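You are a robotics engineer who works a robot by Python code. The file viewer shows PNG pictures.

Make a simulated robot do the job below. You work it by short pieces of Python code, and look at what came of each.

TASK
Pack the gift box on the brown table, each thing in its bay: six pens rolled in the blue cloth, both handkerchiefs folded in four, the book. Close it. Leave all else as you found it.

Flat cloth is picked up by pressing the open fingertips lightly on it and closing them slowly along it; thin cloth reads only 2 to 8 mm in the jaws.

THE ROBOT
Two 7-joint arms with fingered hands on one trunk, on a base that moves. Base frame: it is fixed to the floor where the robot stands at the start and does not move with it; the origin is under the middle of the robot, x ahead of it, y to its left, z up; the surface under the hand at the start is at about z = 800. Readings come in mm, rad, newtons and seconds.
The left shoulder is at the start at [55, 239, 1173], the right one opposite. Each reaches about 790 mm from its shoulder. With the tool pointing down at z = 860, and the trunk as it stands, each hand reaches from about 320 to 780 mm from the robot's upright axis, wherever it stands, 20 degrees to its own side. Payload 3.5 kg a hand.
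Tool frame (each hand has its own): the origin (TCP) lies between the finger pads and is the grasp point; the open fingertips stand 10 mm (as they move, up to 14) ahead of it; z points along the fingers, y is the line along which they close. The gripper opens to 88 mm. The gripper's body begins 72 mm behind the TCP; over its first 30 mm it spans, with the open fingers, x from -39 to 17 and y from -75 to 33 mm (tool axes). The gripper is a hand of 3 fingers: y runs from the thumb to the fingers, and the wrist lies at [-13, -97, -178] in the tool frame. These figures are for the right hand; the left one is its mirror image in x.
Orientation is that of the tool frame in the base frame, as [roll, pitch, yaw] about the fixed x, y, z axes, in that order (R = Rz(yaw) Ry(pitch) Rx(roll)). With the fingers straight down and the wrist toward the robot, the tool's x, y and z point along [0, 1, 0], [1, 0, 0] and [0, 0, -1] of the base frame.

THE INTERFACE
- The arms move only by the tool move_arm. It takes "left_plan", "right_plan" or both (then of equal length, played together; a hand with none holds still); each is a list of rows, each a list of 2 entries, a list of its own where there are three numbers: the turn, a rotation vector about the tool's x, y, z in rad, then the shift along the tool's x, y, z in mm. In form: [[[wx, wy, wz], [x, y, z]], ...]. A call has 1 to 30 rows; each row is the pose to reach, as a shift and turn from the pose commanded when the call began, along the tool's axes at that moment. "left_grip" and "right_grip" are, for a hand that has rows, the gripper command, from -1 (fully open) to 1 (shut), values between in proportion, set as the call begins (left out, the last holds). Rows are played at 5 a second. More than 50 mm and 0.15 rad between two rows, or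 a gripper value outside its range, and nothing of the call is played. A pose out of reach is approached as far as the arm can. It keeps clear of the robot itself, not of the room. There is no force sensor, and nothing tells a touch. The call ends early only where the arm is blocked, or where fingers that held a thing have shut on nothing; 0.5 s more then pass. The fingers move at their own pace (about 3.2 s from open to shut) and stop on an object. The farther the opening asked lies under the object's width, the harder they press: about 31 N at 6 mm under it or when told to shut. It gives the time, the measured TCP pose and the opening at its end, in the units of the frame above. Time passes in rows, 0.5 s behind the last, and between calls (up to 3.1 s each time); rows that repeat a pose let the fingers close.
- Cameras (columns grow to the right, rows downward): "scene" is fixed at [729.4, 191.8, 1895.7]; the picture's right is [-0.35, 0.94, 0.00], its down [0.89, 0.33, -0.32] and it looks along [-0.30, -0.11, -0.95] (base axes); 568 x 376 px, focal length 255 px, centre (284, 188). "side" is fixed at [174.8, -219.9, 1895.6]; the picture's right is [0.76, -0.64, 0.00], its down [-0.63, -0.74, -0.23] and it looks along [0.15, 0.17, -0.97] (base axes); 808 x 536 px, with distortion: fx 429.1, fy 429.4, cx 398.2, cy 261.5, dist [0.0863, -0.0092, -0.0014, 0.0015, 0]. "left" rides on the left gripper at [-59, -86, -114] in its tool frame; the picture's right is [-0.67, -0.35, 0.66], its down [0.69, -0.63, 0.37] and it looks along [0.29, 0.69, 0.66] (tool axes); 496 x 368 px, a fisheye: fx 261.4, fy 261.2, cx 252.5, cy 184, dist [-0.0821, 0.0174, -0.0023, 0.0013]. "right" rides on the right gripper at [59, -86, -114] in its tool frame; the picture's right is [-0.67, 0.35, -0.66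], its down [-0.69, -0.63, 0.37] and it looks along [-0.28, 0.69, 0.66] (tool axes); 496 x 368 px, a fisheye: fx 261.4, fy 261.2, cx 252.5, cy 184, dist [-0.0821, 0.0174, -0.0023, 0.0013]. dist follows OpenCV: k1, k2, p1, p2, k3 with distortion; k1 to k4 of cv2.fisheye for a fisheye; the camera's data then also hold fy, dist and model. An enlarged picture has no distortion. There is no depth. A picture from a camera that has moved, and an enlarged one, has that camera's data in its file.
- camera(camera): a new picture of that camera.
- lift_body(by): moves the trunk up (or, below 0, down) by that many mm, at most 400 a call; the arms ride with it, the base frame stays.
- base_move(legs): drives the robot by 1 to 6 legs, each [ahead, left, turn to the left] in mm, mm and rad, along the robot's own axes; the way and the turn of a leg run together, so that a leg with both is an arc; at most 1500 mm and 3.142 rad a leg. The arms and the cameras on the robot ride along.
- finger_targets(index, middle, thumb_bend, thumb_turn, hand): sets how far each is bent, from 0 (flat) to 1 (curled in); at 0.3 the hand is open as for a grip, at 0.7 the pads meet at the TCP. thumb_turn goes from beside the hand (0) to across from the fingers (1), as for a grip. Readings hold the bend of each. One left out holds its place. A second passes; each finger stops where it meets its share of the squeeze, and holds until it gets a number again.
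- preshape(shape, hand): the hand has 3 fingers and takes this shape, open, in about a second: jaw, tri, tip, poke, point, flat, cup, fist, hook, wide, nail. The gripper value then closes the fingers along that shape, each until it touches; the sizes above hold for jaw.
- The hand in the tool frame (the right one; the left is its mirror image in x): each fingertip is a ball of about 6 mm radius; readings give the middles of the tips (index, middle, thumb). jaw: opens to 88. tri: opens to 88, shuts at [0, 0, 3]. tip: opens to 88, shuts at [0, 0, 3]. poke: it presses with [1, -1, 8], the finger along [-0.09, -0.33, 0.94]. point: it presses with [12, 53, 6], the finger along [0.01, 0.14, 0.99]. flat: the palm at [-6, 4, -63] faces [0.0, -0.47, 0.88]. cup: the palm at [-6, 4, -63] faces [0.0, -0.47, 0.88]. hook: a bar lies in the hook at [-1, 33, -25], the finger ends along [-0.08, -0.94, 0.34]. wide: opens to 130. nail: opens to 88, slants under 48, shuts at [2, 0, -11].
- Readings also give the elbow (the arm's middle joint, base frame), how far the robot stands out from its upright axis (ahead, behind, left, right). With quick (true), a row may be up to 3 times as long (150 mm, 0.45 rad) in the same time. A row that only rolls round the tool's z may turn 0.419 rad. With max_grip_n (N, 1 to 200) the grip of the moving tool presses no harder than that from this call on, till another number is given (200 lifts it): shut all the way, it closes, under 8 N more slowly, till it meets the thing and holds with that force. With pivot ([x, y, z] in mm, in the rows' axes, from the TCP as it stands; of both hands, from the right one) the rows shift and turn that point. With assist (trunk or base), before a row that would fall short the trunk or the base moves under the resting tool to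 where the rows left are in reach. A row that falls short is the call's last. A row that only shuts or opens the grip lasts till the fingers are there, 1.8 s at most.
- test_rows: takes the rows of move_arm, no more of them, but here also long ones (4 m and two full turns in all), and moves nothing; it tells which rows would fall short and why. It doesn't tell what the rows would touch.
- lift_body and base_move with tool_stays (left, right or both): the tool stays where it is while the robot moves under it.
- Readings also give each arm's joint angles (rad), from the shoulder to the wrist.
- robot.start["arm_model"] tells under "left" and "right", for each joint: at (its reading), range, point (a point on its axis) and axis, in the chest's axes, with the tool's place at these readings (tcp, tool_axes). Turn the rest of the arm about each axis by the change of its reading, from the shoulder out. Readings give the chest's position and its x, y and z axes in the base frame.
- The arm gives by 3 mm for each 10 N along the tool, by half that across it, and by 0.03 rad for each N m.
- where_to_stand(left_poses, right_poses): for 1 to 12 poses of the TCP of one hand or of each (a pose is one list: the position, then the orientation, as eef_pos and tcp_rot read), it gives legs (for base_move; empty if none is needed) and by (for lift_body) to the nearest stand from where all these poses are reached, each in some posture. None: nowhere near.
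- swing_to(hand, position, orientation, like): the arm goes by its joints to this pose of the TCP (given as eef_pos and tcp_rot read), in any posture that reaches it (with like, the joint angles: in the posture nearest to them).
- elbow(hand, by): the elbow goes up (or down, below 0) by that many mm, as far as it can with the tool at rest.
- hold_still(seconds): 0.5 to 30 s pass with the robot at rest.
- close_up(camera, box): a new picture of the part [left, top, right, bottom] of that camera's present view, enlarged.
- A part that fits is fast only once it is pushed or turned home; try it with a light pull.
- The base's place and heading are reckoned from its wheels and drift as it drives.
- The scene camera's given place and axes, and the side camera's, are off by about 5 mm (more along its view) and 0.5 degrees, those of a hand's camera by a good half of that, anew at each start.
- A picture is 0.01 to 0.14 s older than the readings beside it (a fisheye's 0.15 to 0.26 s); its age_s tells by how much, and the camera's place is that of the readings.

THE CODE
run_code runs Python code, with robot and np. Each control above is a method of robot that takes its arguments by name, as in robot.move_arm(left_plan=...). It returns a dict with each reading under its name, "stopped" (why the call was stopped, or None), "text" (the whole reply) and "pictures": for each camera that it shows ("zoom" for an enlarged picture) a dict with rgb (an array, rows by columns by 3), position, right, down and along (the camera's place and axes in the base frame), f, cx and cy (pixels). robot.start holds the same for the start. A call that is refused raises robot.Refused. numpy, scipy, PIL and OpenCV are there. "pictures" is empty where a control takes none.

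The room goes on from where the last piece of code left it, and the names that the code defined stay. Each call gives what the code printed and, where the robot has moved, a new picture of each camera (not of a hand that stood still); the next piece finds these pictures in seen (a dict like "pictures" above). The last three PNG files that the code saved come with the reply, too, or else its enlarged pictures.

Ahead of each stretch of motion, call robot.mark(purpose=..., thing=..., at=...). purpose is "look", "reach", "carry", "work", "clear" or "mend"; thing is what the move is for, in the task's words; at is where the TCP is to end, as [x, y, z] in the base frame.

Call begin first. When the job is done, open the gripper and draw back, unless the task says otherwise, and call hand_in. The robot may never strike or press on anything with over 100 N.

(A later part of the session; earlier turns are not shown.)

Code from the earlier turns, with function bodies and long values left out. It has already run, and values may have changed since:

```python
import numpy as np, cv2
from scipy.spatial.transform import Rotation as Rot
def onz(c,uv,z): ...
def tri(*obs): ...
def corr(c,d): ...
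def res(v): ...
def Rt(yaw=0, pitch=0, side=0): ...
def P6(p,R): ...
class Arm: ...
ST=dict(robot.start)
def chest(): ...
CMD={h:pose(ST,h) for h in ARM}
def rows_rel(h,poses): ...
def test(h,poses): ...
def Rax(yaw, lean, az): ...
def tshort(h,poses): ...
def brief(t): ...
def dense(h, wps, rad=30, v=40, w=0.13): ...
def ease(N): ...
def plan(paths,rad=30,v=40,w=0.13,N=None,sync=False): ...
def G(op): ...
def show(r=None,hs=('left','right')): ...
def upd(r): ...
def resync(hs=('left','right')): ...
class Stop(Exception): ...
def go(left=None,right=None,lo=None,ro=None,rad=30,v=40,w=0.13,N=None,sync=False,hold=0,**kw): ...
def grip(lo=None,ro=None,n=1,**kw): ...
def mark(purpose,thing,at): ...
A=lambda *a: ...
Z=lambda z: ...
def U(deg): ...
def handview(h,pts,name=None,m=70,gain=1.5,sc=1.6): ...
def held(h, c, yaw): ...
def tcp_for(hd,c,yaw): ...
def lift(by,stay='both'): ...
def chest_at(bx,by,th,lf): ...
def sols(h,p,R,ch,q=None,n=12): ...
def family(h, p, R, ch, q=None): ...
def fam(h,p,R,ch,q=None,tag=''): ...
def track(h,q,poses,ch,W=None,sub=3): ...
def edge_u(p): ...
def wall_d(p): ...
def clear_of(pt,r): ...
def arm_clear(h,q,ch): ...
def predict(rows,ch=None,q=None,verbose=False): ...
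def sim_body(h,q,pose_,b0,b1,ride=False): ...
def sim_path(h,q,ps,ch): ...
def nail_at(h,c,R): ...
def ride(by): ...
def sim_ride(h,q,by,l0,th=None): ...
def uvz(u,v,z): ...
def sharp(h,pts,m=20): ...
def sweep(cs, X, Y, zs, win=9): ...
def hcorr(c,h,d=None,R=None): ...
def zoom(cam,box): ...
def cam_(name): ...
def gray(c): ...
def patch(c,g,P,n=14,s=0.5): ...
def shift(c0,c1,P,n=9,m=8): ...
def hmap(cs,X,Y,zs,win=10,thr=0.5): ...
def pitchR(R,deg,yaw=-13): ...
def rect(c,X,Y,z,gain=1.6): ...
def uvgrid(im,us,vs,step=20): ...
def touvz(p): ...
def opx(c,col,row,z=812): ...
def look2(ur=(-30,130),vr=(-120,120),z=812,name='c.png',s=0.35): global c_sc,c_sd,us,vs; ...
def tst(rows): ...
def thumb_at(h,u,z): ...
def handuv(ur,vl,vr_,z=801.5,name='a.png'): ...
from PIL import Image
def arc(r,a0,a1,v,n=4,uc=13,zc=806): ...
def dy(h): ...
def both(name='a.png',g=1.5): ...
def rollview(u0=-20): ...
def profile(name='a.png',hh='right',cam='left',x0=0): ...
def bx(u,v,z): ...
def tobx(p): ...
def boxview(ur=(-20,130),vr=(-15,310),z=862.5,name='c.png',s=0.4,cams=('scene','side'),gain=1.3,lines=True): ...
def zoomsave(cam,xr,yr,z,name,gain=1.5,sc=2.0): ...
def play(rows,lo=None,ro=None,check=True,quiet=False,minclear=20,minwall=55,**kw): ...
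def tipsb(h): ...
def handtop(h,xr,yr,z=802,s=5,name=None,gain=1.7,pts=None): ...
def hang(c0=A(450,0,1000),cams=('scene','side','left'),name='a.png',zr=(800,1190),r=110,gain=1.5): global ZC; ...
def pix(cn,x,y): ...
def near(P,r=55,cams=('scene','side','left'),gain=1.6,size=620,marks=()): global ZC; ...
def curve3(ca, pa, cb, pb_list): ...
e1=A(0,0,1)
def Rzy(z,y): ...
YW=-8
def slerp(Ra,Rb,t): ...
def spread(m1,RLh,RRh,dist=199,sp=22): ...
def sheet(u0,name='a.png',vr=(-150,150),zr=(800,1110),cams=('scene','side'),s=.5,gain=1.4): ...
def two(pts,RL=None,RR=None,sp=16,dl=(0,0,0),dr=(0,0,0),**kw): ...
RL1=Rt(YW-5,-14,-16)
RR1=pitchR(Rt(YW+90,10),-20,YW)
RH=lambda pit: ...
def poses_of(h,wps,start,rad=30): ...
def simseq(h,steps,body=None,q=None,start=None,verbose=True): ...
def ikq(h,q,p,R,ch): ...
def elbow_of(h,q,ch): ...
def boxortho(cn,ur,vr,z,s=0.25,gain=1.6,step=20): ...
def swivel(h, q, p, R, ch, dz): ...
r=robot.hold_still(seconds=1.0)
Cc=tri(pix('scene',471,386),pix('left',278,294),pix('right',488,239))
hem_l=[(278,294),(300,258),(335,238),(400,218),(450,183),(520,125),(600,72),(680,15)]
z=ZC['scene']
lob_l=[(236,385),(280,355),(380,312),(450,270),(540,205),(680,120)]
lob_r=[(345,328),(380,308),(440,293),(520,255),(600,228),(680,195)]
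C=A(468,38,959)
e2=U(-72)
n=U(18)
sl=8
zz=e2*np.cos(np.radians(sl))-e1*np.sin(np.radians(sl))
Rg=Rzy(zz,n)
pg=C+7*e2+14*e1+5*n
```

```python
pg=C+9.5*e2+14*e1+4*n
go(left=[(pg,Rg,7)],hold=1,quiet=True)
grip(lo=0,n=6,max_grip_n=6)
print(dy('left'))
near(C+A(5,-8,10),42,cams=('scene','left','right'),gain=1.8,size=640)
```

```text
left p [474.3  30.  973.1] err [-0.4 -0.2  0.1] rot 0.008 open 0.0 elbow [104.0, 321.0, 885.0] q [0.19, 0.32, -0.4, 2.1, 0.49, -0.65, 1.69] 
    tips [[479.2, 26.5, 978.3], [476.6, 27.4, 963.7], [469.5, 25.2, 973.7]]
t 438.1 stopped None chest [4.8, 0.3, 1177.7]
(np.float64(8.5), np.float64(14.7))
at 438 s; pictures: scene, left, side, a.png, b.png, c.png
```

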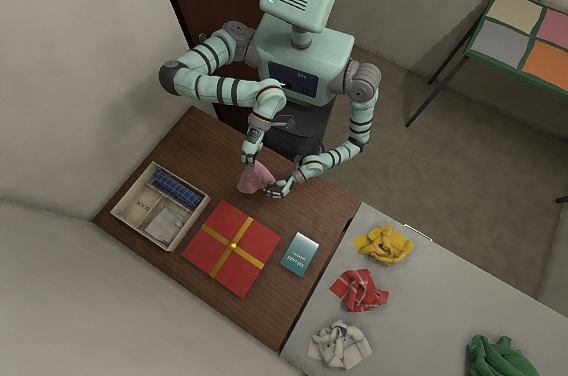

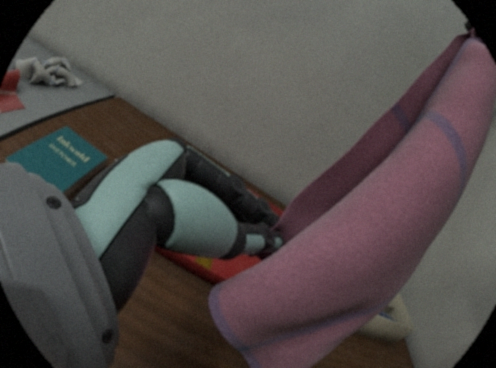

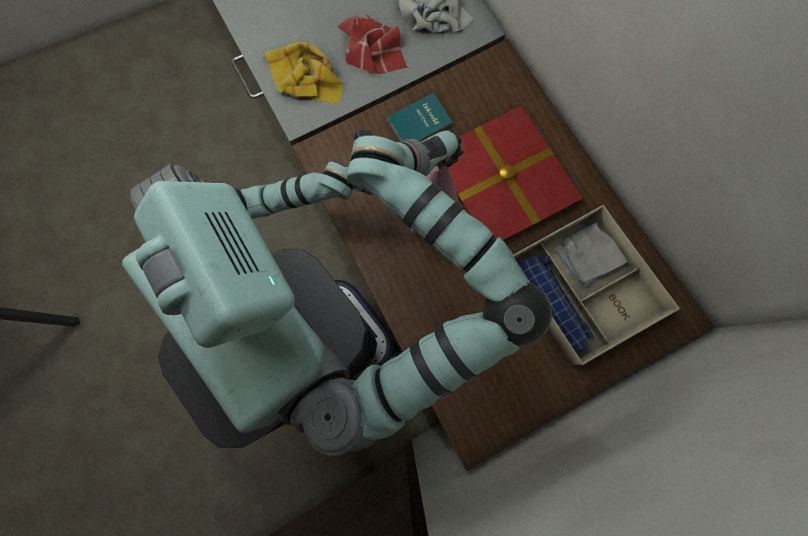

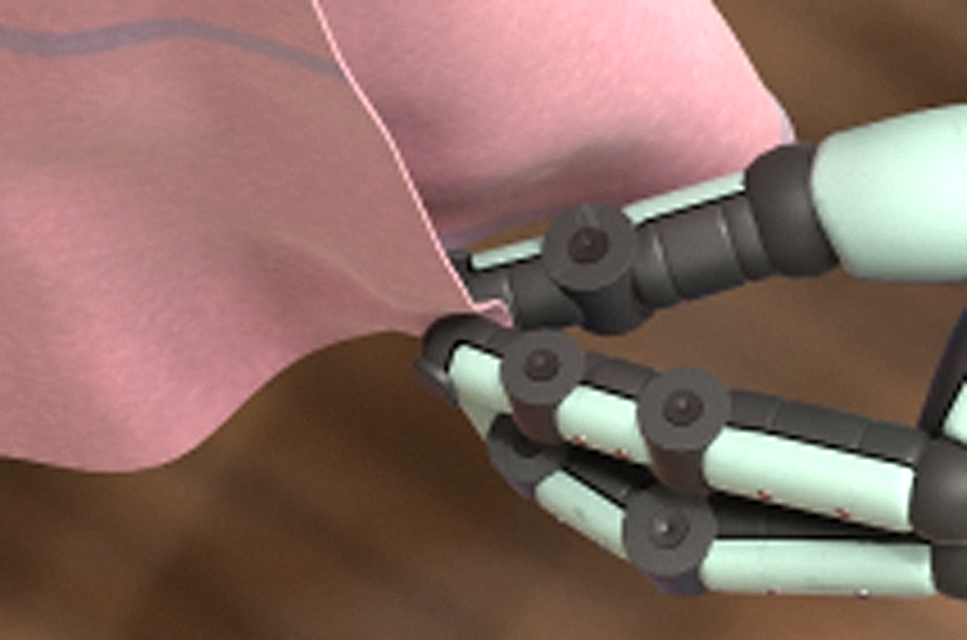

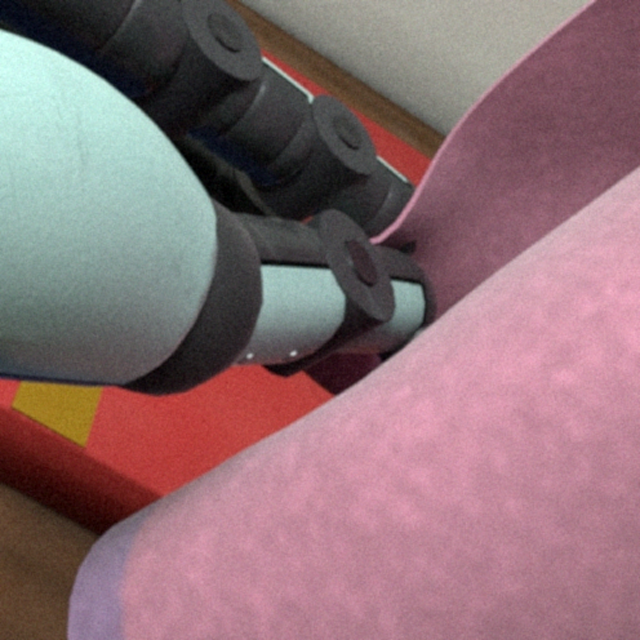

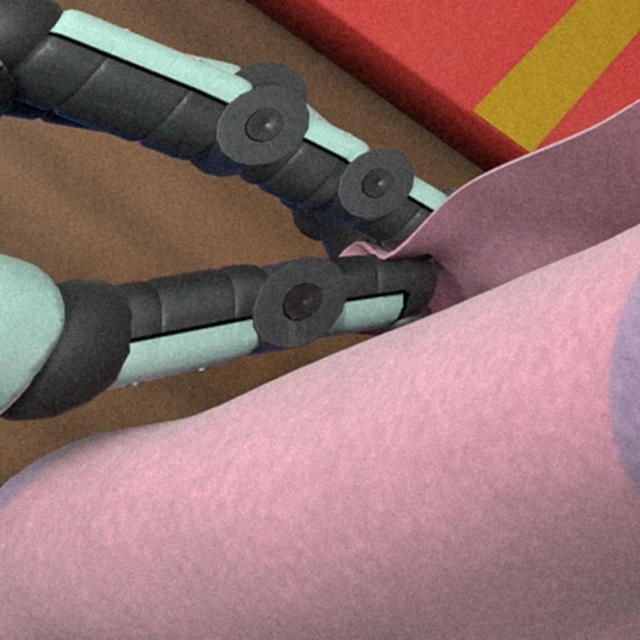

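```python
def spread2(pl1,pr1,RLh,RRh,sp=22):
    pl0,Rl0=CMD['left']; pr0,Rr0=CMD['right']
    d0=pl0-pr0; m0=(pl0+pr0)/2; d1=pl1-pr1; m1=(pl1+pr1)/2; L=[];Rr=[]
    for t in np.linspace(0,1,5)[1:]:
        ax=np.cross(d0,d1); ang=np.arccos(d0@d1/np.linalg.norm(d0)/np.linalg.norm(d1))
        d=Rot.from_rotvec(ax/np.linalg.norm(ax)*ang*t).apply(d0); d=d/np.linalg.norm(d)*(np.linalg.norm(d0)*(1-t)+np.linalg.norm(d1)*t-14*np.sin(np.pi*t))
        m=m0*(1-t)+m1*t+Z(10*np.sin(np.pi*t))
        L.append((m+d/2,slerp(Rl0,RLh,t),sp)); Rr.append((m-d/2,slerp(Rr0,RRh,t),sp))
    return L,Rr
L,Rr=spread2(uvz(-68,106,1078),uvz(-92,-93,1068),RL1,RR1,18)
rows=plan({'left':L,'right':Rr},sync=True,w=0.11); print(len(rows['left']),tst(rows)); predict(rows,verbose=True)
print([round(np.linalg.norm(a[0]-b[0])) for a,b in zip(rows['left'],rows['right'])])
```

```text
17 OK
left table/wall clearance [106. 702.] end elbow [ 212.  501. 1185.] q [ 1.02  1.39 -0.51  2.32  2.1  -1.68  1.59] max err 0.4
right table/wall clearance [162. 173.] end elbow [ 292. -336. 1015.] q [ 0.93  0.5  -0.4   2.14  2.15 -1.87  0.75] max err 0.3
[207, 203, 199, 197, 194, 192, 191, 190, 189, 189, 189, 191, 192, 193, 195, 199, 201]
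at 438 s; pictures: scene, side
```

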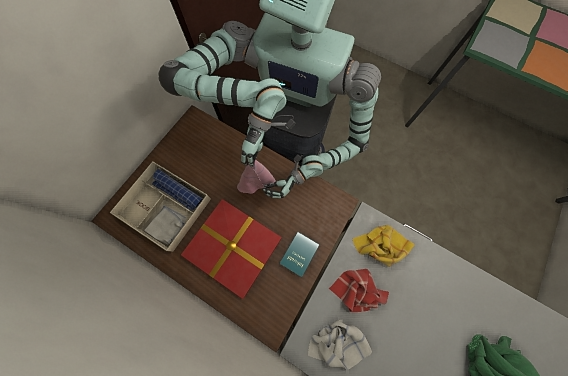

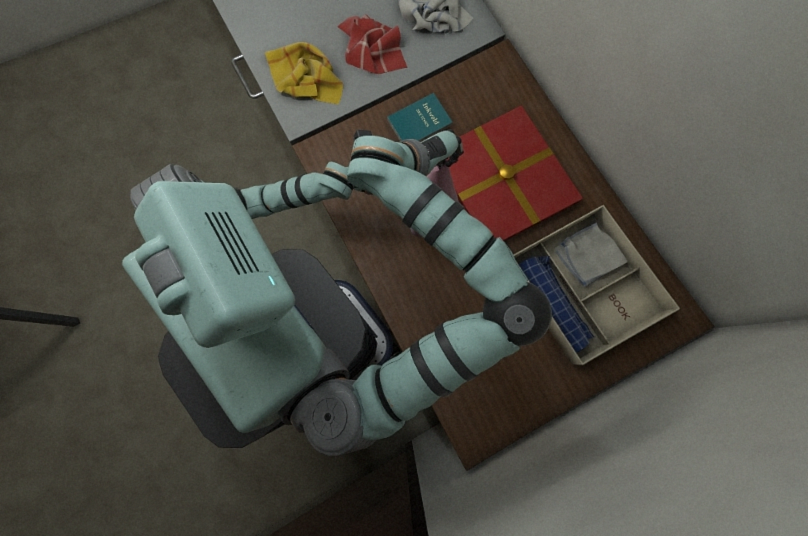

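```python
import inspect
show(ST) if True else None
print(CMD)
```

```text
left p [474.3  30.  973.1] err [-0.4 -0.2  0.1] rot 0.008 open 0.0 elbow [104.0, 321.0, 885.0] q [0.19, 0.32, -0.4, 2.1, 0.49, -0.65, 1.69] 
    tips [[479.2, 26.5, 978.3], [476.6, 27.4, 963.7], [469.5, 25.2, 973.7]]
right p [ 470.4   -5.1 1180. ] err [ 0.4 -0.1  0. ] rot 0.005 open 0.0 elbow [344.0, -279.0, 1293.0] q [1.92, 0.65, -1.15, 1.94, 1.92, -2.39, 2.62] 
    tips [[476.1, 0.3, 1176.9], [469.9, -13.9, 1176.1], [463.7, -2.7, 1174.8]]
t 438.1 stopped None chest [4.8, 0.3, 1177.7]
{'left': (array([474.74 ,  30.201, 973.   ]), array([[-0.043,  0.951,  0.306],
       [ 0.132,  0.309, -0.942],
       [-0.99 ,  0.   , -0.139]])), 'right': (array([ 470.,   -5., 1180.]), array([[ 0.174,  0.947,  0.271],
       [ 0.985, -0.167, -0.048],
       [-0.   ,  0.276, -0.961]]))}
at 438 s; pictures: none, as the robot has not moved
```

```python
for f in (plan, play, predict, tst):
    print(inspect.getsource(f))
L,Rr=spread2(uvz(-68,106,1078),uvz(-92,-93,1068),RL1,RR1,18)
rows=plan({'left':L,'right':Rr},30,40,0.11,None,True)
predict(rows,True)
print(dy('left'),dy('right'))
hang(A(470,10,1000),cams=('scene','side','left'))
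```

```text
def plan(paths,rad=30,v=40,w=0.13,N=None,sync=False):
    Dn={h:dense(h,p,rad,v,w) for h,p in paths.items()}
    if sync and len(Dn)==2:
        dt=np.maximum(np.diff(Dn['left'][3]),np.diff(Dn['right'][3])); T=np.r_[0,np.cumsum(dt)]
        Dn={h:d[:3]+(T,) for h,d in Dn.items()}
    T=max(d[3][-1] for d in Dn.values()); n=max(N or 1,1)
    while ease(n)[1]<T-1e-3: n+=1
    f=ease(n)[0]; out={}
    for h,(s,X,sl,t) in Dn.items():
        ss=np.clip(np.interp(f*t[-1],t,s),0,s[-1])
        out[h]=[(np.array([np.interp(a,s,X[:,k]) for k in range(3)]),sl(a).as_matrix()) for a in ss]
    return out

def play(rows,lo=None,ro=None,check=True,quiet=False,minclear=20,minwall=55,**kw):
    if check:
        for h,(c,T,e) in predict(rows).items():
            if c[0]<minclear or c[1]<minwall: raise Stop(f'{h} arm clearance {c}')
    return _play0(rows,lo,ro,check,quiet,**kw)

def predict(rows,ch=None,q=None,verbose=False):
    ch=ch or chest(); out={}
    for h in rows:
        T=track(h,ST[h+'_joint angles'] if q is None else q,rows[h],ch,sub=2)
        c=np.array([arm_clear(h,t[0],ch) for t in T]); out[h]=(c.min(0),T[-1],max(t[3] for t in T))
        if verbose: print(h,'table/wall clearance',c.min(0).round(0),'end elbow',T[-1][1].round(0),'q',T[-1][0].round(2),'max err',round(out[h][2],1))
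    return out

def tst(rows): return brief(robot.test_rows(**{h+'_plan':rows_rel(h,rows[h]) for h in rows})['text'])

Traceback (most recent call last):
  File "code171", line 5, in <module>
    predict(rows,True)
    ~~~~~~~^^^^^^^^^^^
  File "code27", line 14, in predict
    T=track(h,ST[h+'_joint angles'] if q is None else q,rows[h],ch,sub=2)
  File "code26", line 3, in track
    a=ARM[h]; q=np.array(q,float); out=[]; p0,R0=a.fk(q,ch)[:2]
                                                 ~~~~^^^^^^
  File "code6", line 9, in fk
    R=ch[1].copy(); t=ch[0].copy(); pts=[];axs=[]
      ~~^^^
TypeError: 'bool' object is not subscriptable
at 438 s; pictures: none, as the robot has not moved
```

```python
predict(rows,verbose=True)
print(len(rows['left']),dy('left'),dy('right'))
hang(A(470,10,1000),cams=('scene','side','left'))
```

```text
left table/wall clearance [106. 702.] end elbow [ 212.  501. 1185.] q [ 1.02  1.39 -0.51  2.32  2.1  -1.68  1.59] max err 0.4
right table/wall clearance [162. 173.] end elbow [ 292. -336. 1015.] q [ 0.93  0.5  -0.4   2.14  2.15 -1.87  0.75] max err 0.3
17 (np.float64(8.5), np.float64(14.7)) (np.float64(10.0), np.float64(15.0))
at 438 s; pictures: a.png, b.png, c.png
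```

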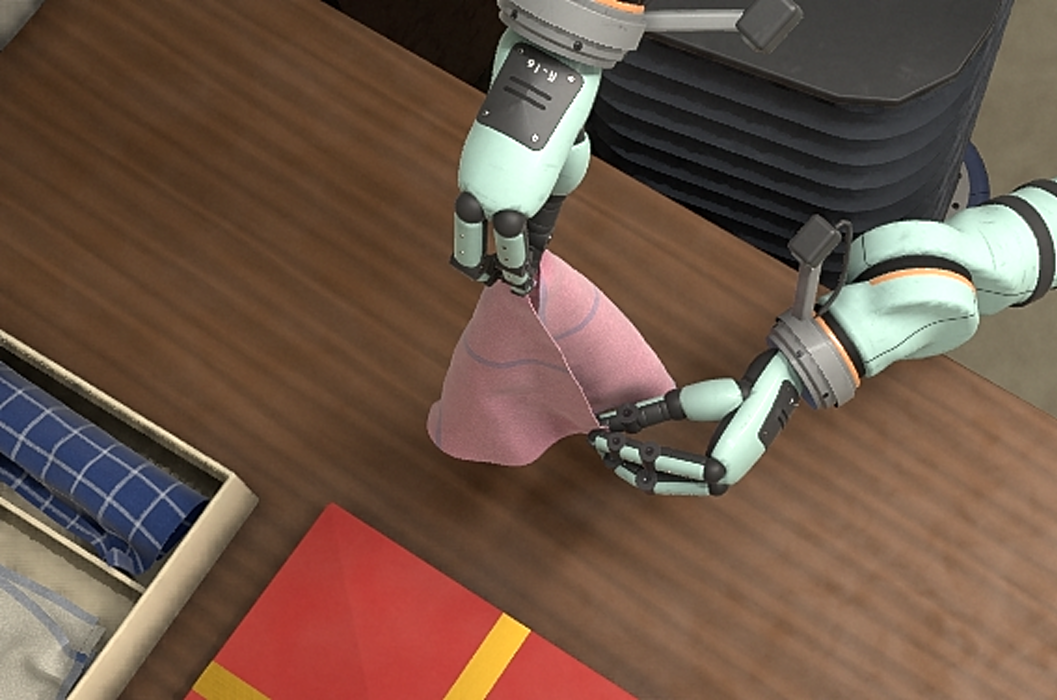

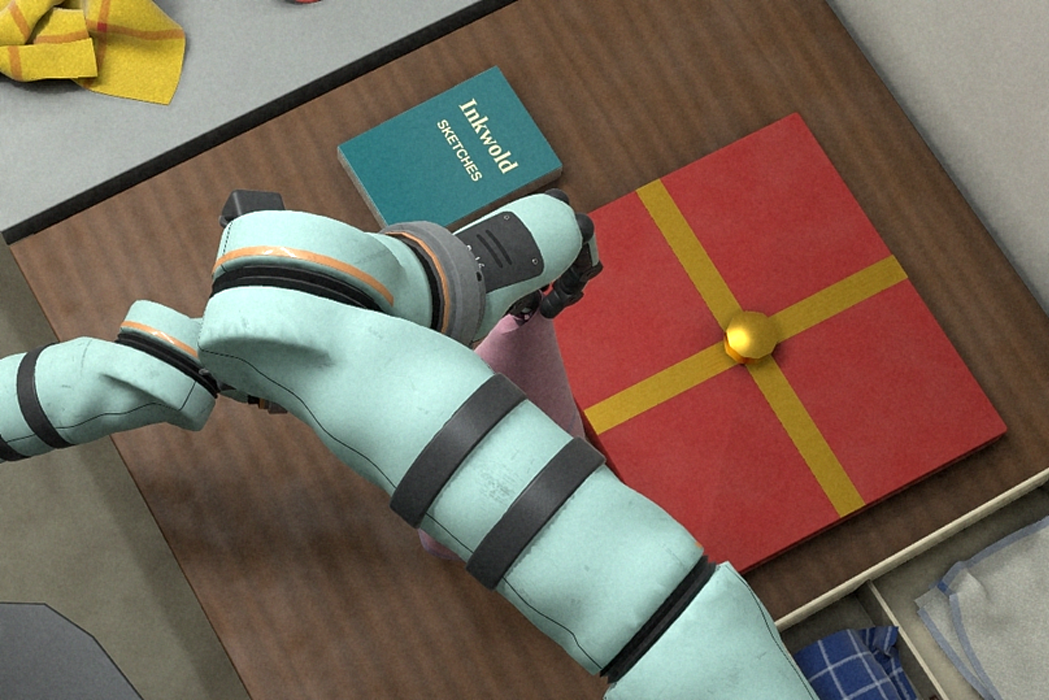

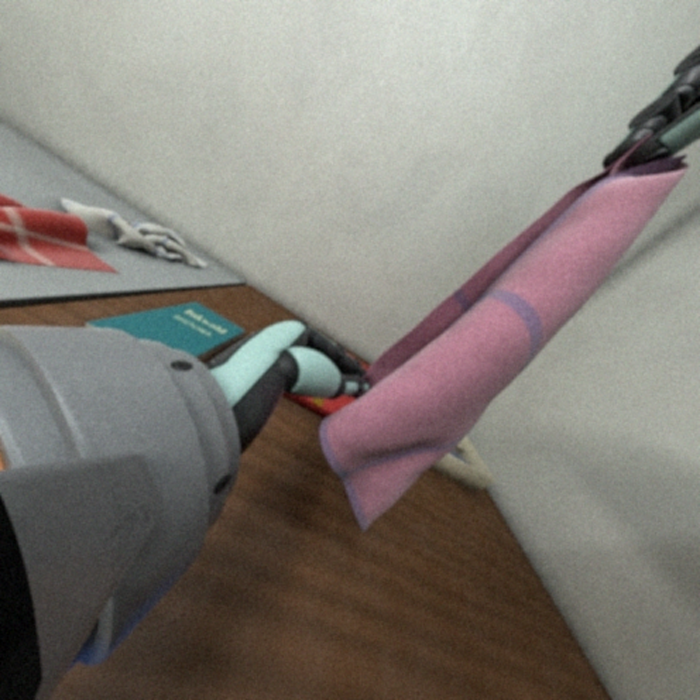

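```python
mark('work','pink handkerchief',uvz(-92,-93,1068))
go(left=L,right=Rr,sync=True,w=0.11)
print(dy('left'),dy('right'))
hang(uvz(-80,5,1000),cams=('scene','left','right'),r=150,zr=(800,1100))
```

```text
left p [ 378.2  185.2 1077.7] err [ 0.8  0.8 -0.3] rot 0.007 open 0.0 elbow [209.0, 502.0, 1189.0] q [1.03, 1.41, -0.53, 2.32, 2.1, -1.65, 1.57] 
    tips [[379.5, 178.0, 1074.6], [379.1, 192.6, 1071.3], [372.7, 185.0, 1075.4]]
right p [ 325.8   -8.6 1068. ] err [-0.2  0.7  0. ] rot 0.001 open 0.0 elbow [294.0, -344.0, 1021.0] q [0.94, 0.54, -0.43, 2.15, 2.14, -1.82, 0.74] 
    tips [[319.9, -4.7, 1068.1], [332.6, -9.0, 1061.3], [323.7, -14.3, 1064.1]]
t 442.0 stopped None chest [5.2, 0.5, 1176.6]
(np.float64(6.8), np.float64(14.7)) (np.float64(7.8), np.float64(14.7))
at 443 s; pictures: scene, right, left, side, a.png, b.png, c.png
```

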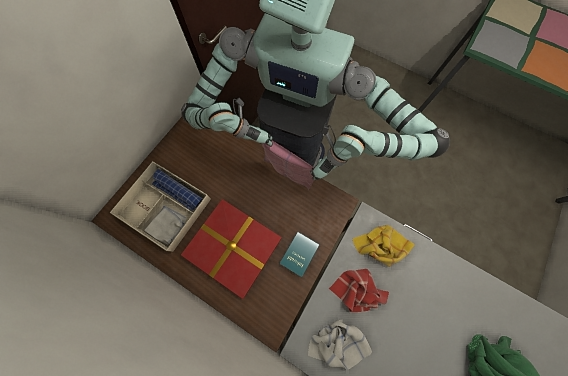

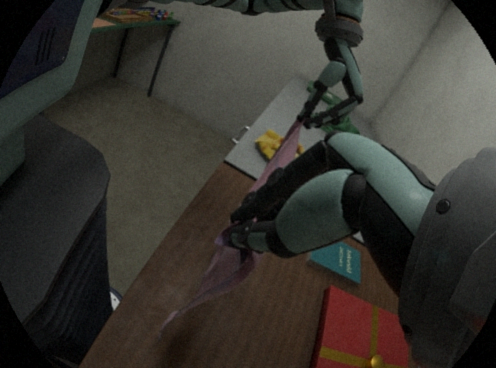

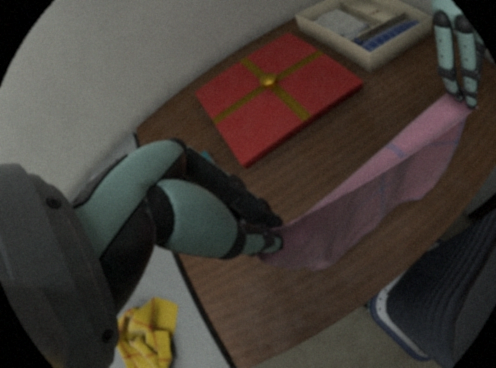

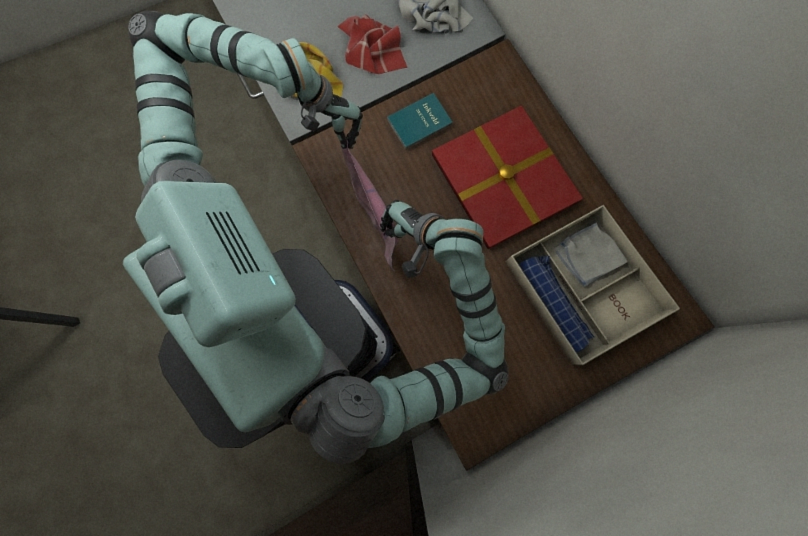

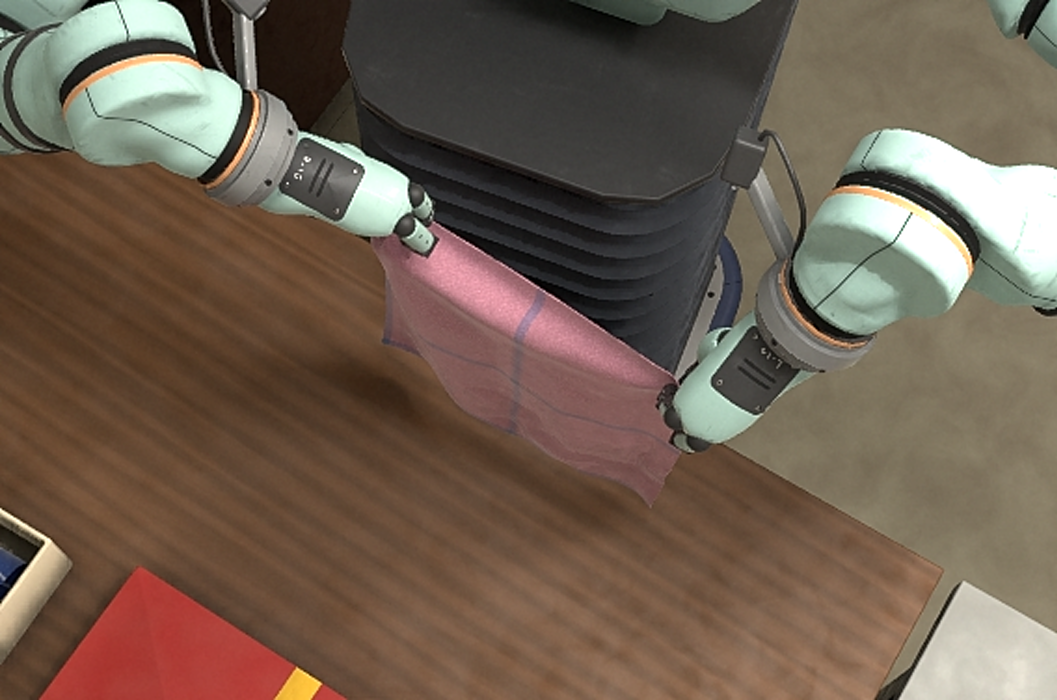

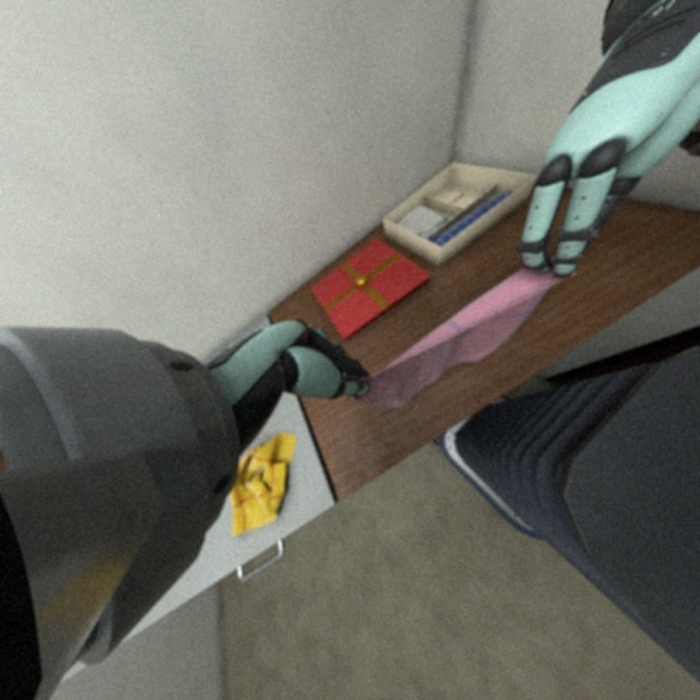

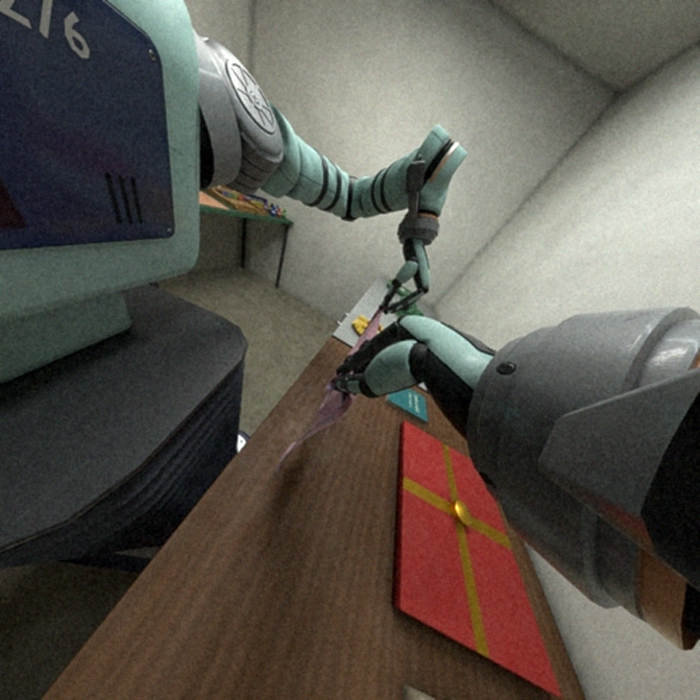

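```python
near(uvz(-80,5,950),r=170,cams=('scene','side'),size=900,gain=1.6)
z=cam_('left'); Image.fromarray(np.clip(z['rgb']*1.8,0,255).astype(np.uint8)).resize((1240,920),Image.LANCZOS).save('c.png')
```

```text
at 443 s; pictures: a.png, b.png, c.png
```

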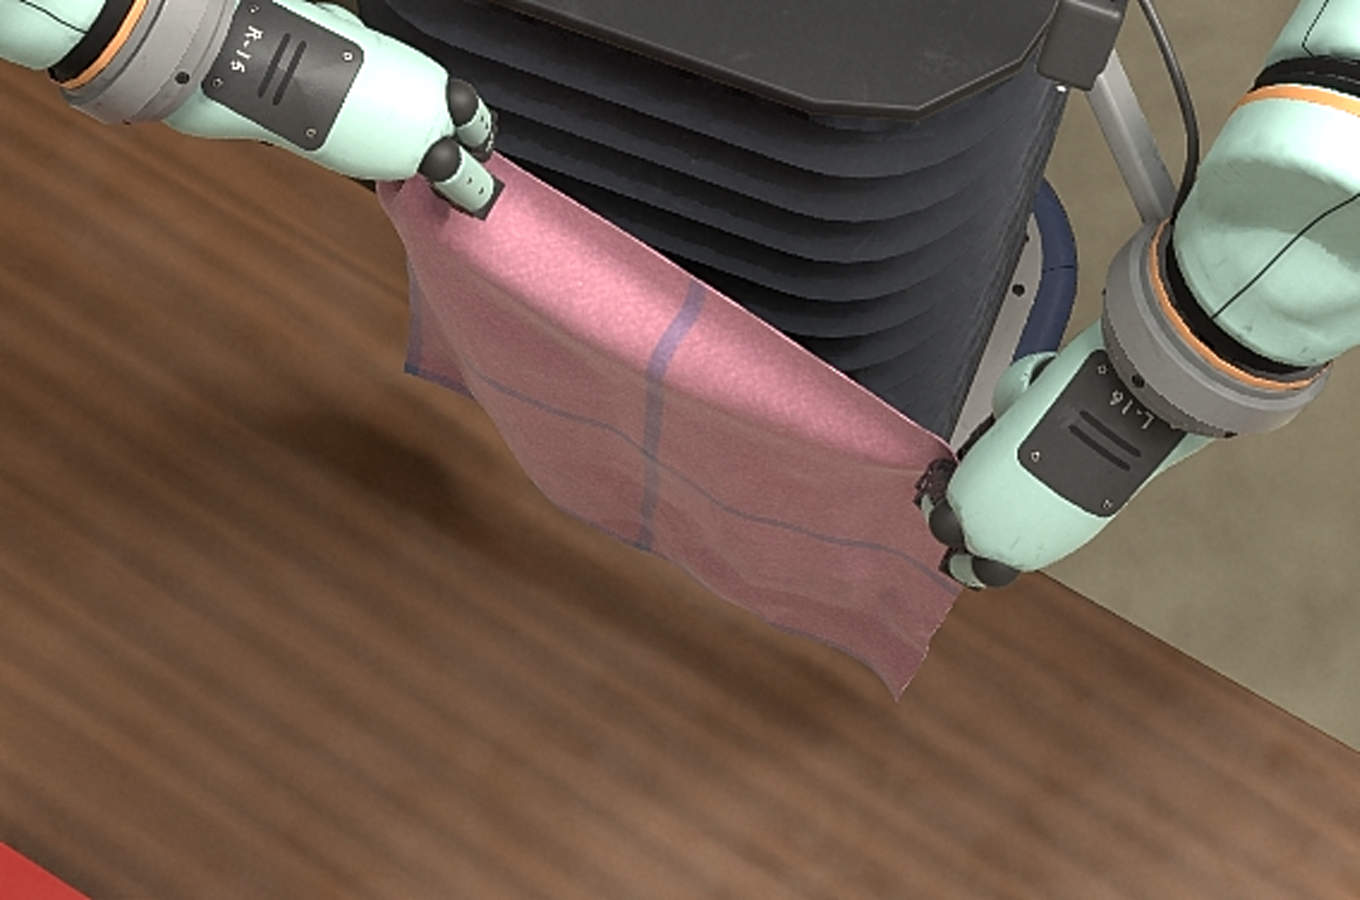

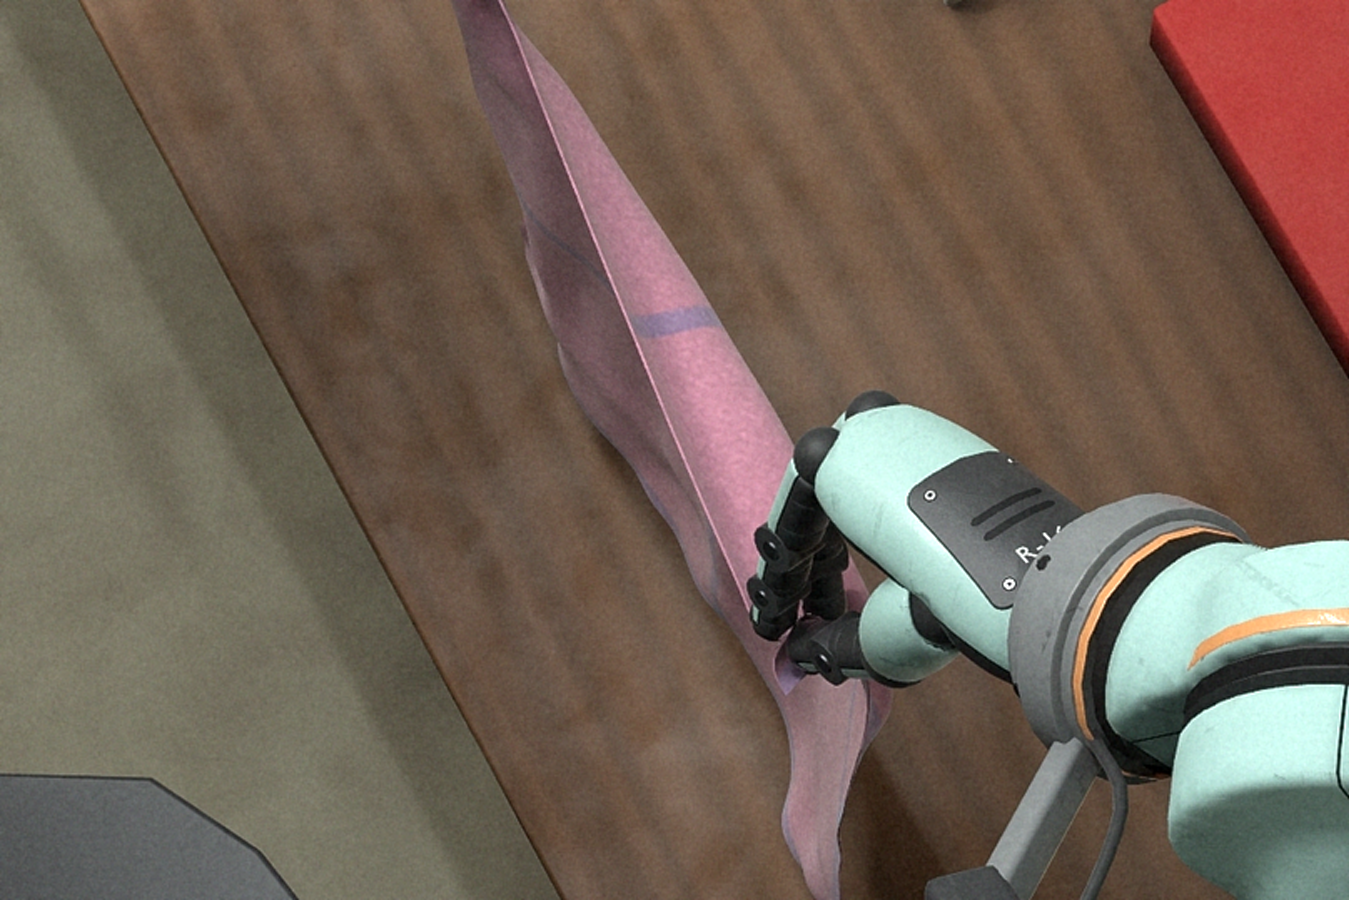

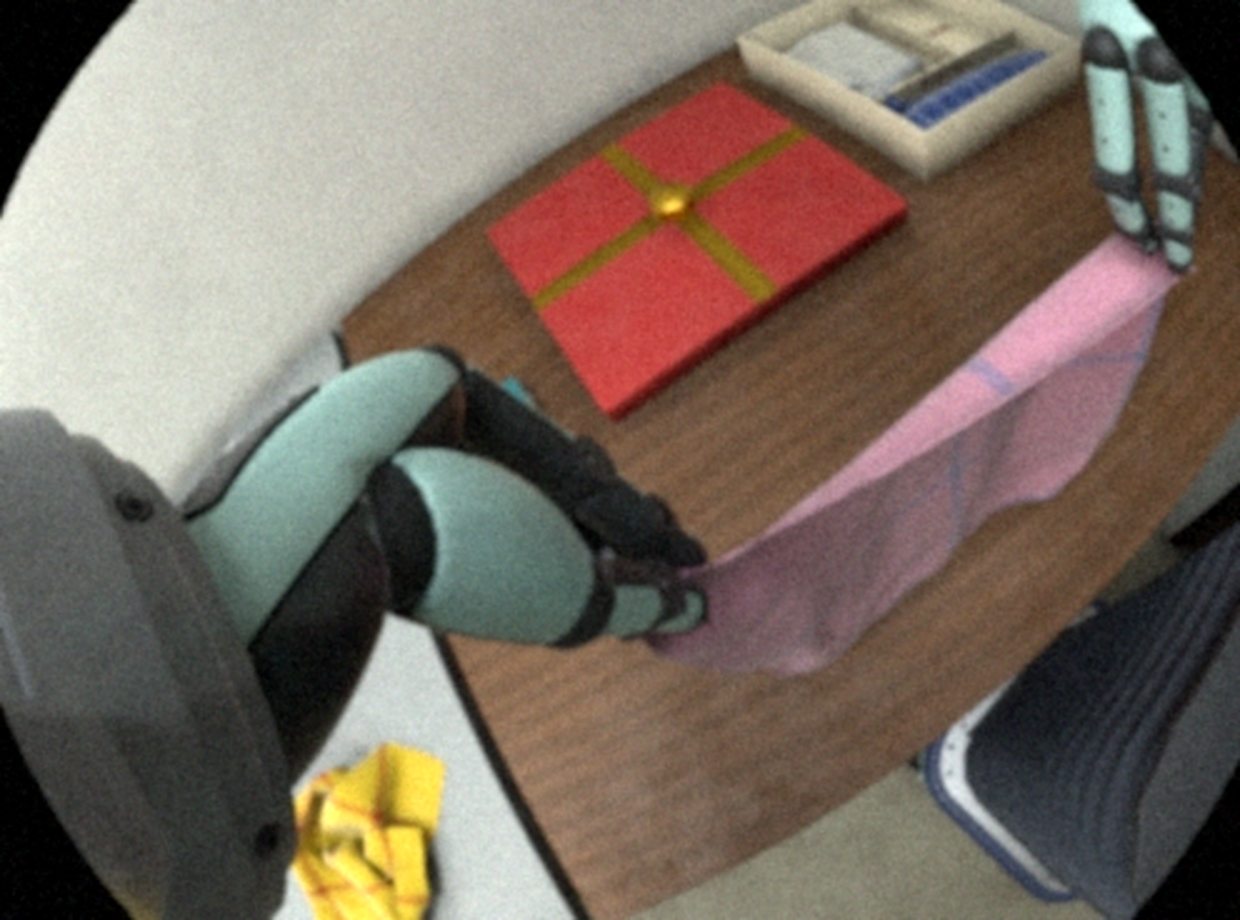

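```python
cl=cam_('left'); cr=cam_('right')
def T_(*o):
    p,e=tri(*o); return touvz(p).round(0),e
print('right bottom',T_(pix('scene',405,372),(cr,np.array([160,333.]))))
print('left bottom',T_(pix('scene',898,700),(cl,np.array([815,675.])/2.5)))
print('stripe bottom',T_(pix('scene',645,548),(cl,np.array([958,540.])/2.5)))
print('stripe top',T_(pix('scene',700,283),(cl,np.array([1010,392.])/2.5),pix('side',632,328)))
print('cross',T_(pix('scene',650,455),(cl,np.array([957,460.])/2.5)))
for zz in (810,830,850,870): print(zz,touvz(onz(*pix('scene',405,372),zz)).round(0),touvz(onz(*pix('scene',898,700),zz)).round(0))
Image.fromarray(np.clip(cr['rgb']*2.0,0,255).astype(np.uint8)).resize((1240,920),Image.LANCZOS).save('c.png')
print(RL1,RR1)
```

```text
right bottom (array([-102., -124.,  848.]), [7.1, 7.1])
left bottom (array([-83., 101., 802.]), [5.1, 5.1])
stripe bottom (array([-79., -14., 845.]), [6.1, 6.1])
stripe top (array([ -88.,    1., 1068.]), [1.9, 2.4, 1.1])
cross (array([-68.,  -6., 968.]), [2.8, 2.8])
810 [-110. -139.  810.] [-81. 106. 810.]
830 [-102. -134.  830.] [-74. 108. 830.]
850 [ -95. -128.  850.] [-68. 109. 850.]
870 [ -88. -122.  870.] [-61. 110. 870.]
[[ 0.151  0.945 -0.289]
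 [ 0.952 -0.218 -0.216]
 [-0.267 -0.242 -0.933]] [[-0.931  0.196 -0.309]
 [ 0.131  0.967  0.219]
 [ 0.342  0.163 -0.925]]
at 443 s; pictures: c.png
```

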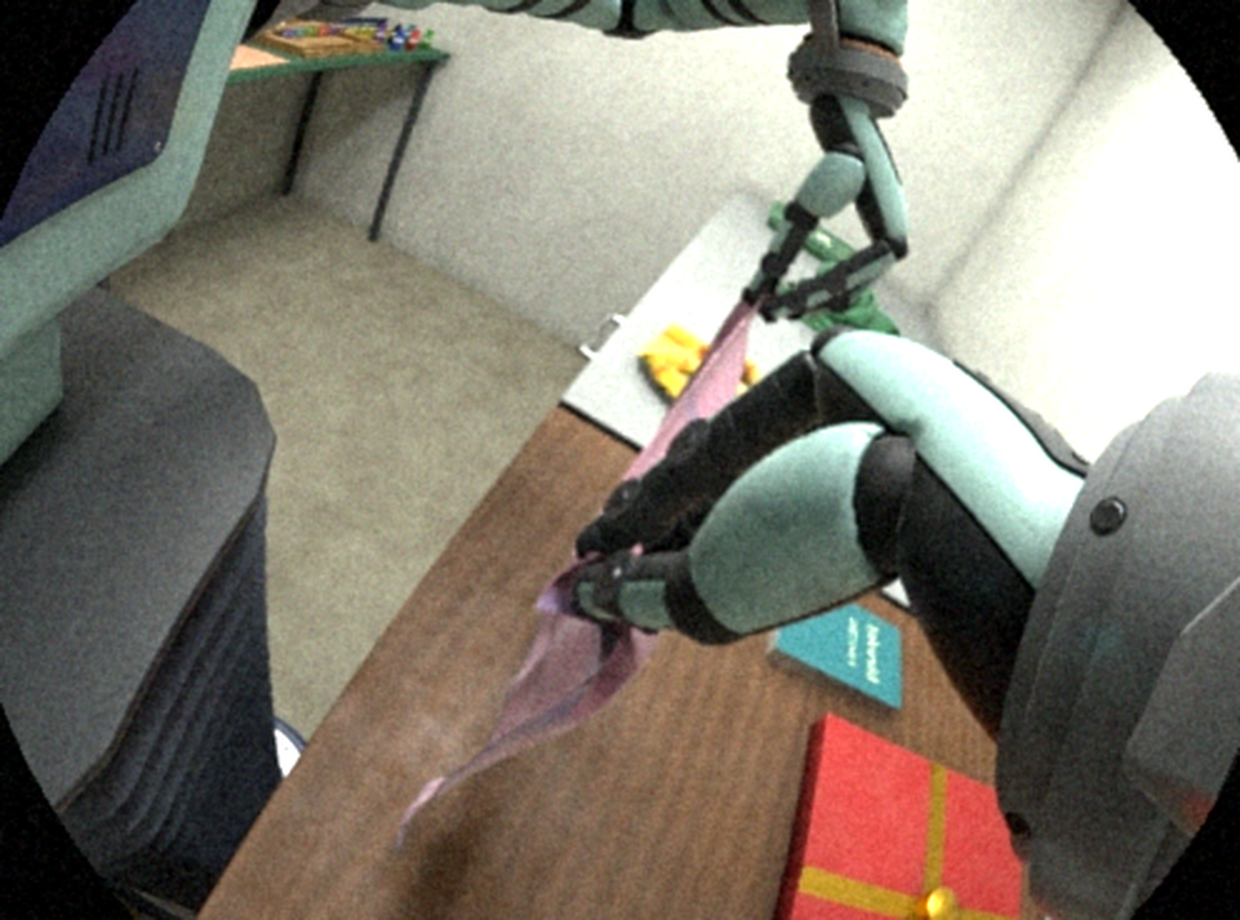

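```python
L=[(uvz(-70,108,1054),RL1,14),(uvz(-62,109,1042),RL1,14),(uvz(-25,110,1014),RL1,16),(uvz(28,110,982),RL1,18)]
Rr=[(uvz(-94,-90,1042),RR1,14),(uvz(-86,-89,1026),RR1,14),(uvz(-47,-88,998),RR1,16),(uvz(8,-88,967),RR1,18)]
for a,b in zip(L,Rr): print(np.linalg.norm(a[0]-b[0]).round(0))
rows=plan({'left':L,'right':Rr},20,40,0.13,None,True); predict(rows,verbose=True); print(tst(rows))
mark('work','pink handkerchief',uvz(8,-88,967))
play(rows)
print(dy('left'),dy('right'))
look2((-130,90),(-170,160),803,s=0.45)
```

```text
200.0
200.0
200.0
200.0
left table/wall clearance [263. 782.] end elbow [ 255.  462. 1107.] q [ 0.94  1.09 -0.66  1.98  1.76 -1.61  1.35] max err 0.2
right table/wall clearance [127. 184.] end elbow [ 275. -314.  981.] q [ 0.83  0.4  -0.4   1.7   2.03 -1.87  0.27] max err 0.2
OK
left p [473.4 174.5 981.5] err [ 0.4 -0.5 -0.5] rot 0.007 open 0.0 elbow [253.0, 462.0, 1106.0] q [0.94, 1.09, -0.66, 1.98, 1.76, -1.6, 1.34] 
    tips [[474.7, 167.3, 978.4], [474.3, 181.9, 975.1], [467.9, 174.3, 979.2]]
right p [425.7 -18.1 967.1] err [0.  0.2 0.1] rot 0.001 open 0.0 elbow [273.0, -312.0, 978.0] q [0.82, 0.39, -0.39, 1.7, 2.03, -1.88, 0.27] 
    tips [[419.8, -14.2, 967.2], [432.5, -18.5, 960.4], [423.6, -23.8, 963.2]]
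t 445.6 stopped None chest [5.3, 0.4, 1177.2]
(np.float64(6.8), np.float64(14.7)) (np.float64(7.8), np.float64(14.7))
at 446 s; pictures: scene, right, left, side, c.png
```

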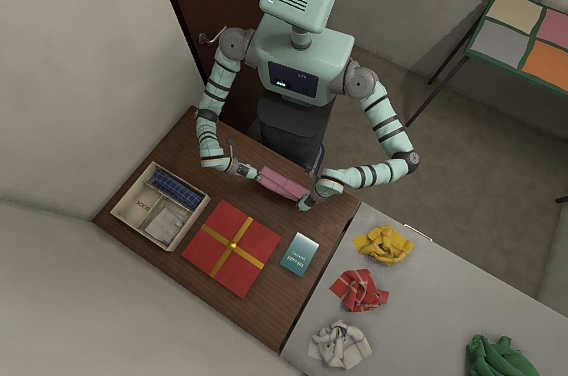

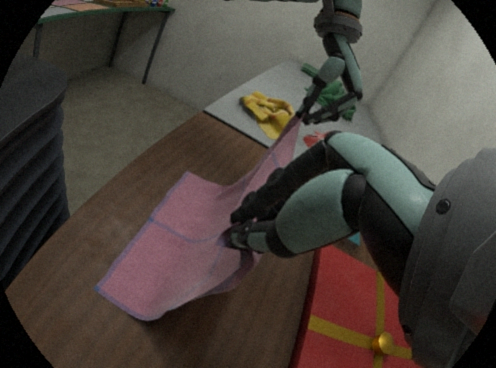

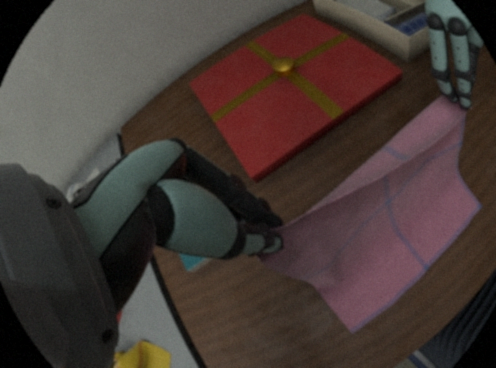

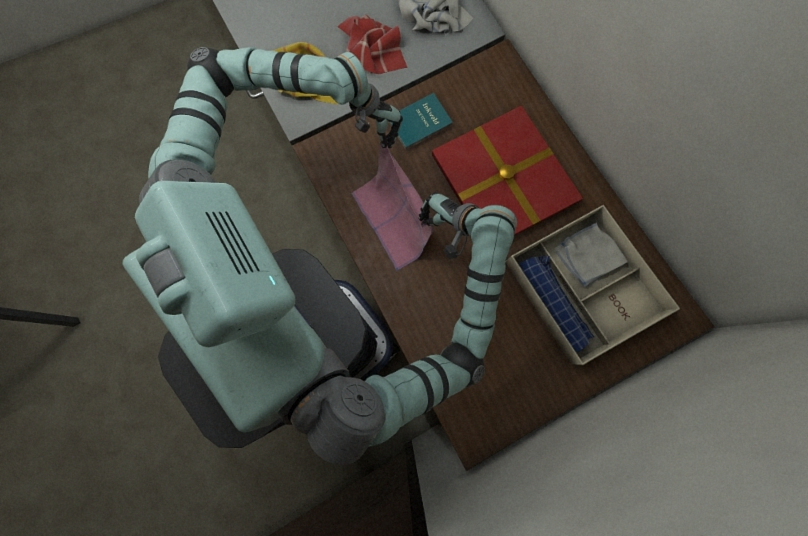

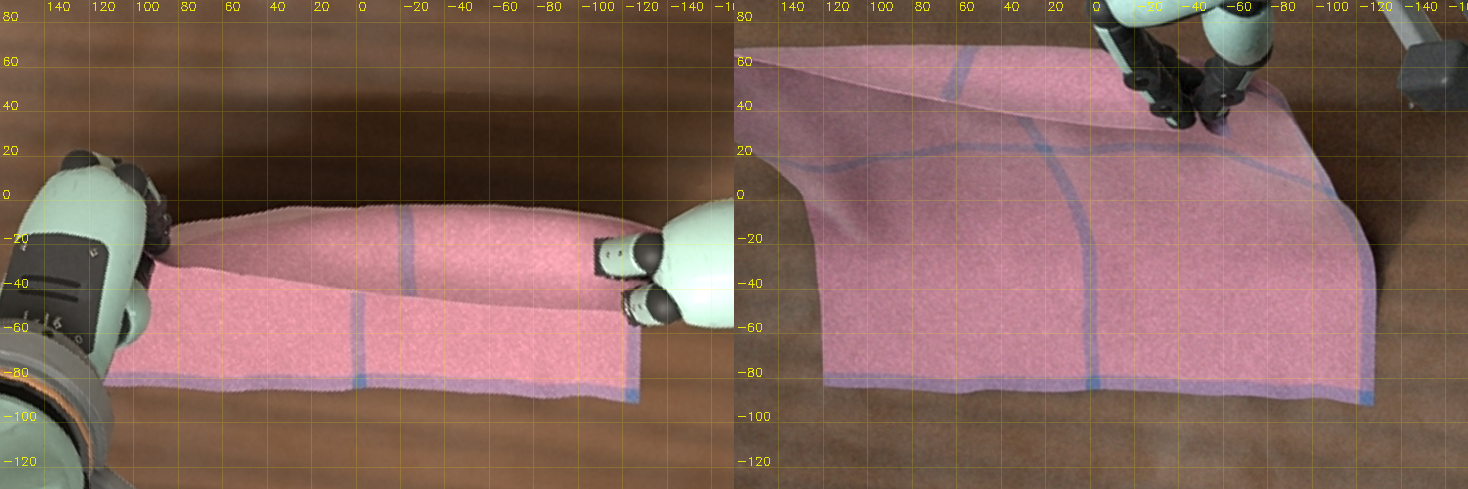

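```python
RLe=Rt(YW,15,-12); RRe=Rt(YW+90,8)
Lp=[(64,107,935),(70,106,912),(38,106,908),(-2,106,892),(-36,106,862)]
Rp=[(48,-91,921),(58,-93,903),(28,-93,901),(-8,-93,887),(-42,-93,860)]
ts=[0.1,0.2,0.5,0.8,1.0]
L=[(uvz(*p),slerp(RL1,RLe,t),16) for p,t in zip(Lp,ts)]
Rr=[(uvz(*p),slerp(RR1,RRe,t),16) for p,t in zip(Rp,ts)]
rows=plan({'left':L,'right':Rr},15,40,0.11,None,True); predict(rows,verbose=True); print(tst(rows),len(rows['left']))
```

```text
left table/wall clearance [150. 763.] end elbow [107. 478. 992.] q [ 0.2   0.98 -0.58  2.33  0.5  -1.13  1.39] max err 0.3
right table/wall clearance [ 50. 202.] end elbow [ 169. -302.  902.] q [ 0.44  0.28 -0.45  1.98  1.47 -1.75 -0.05] max err 0.3
OK 14
at 446 s; pictures: scene, side
```

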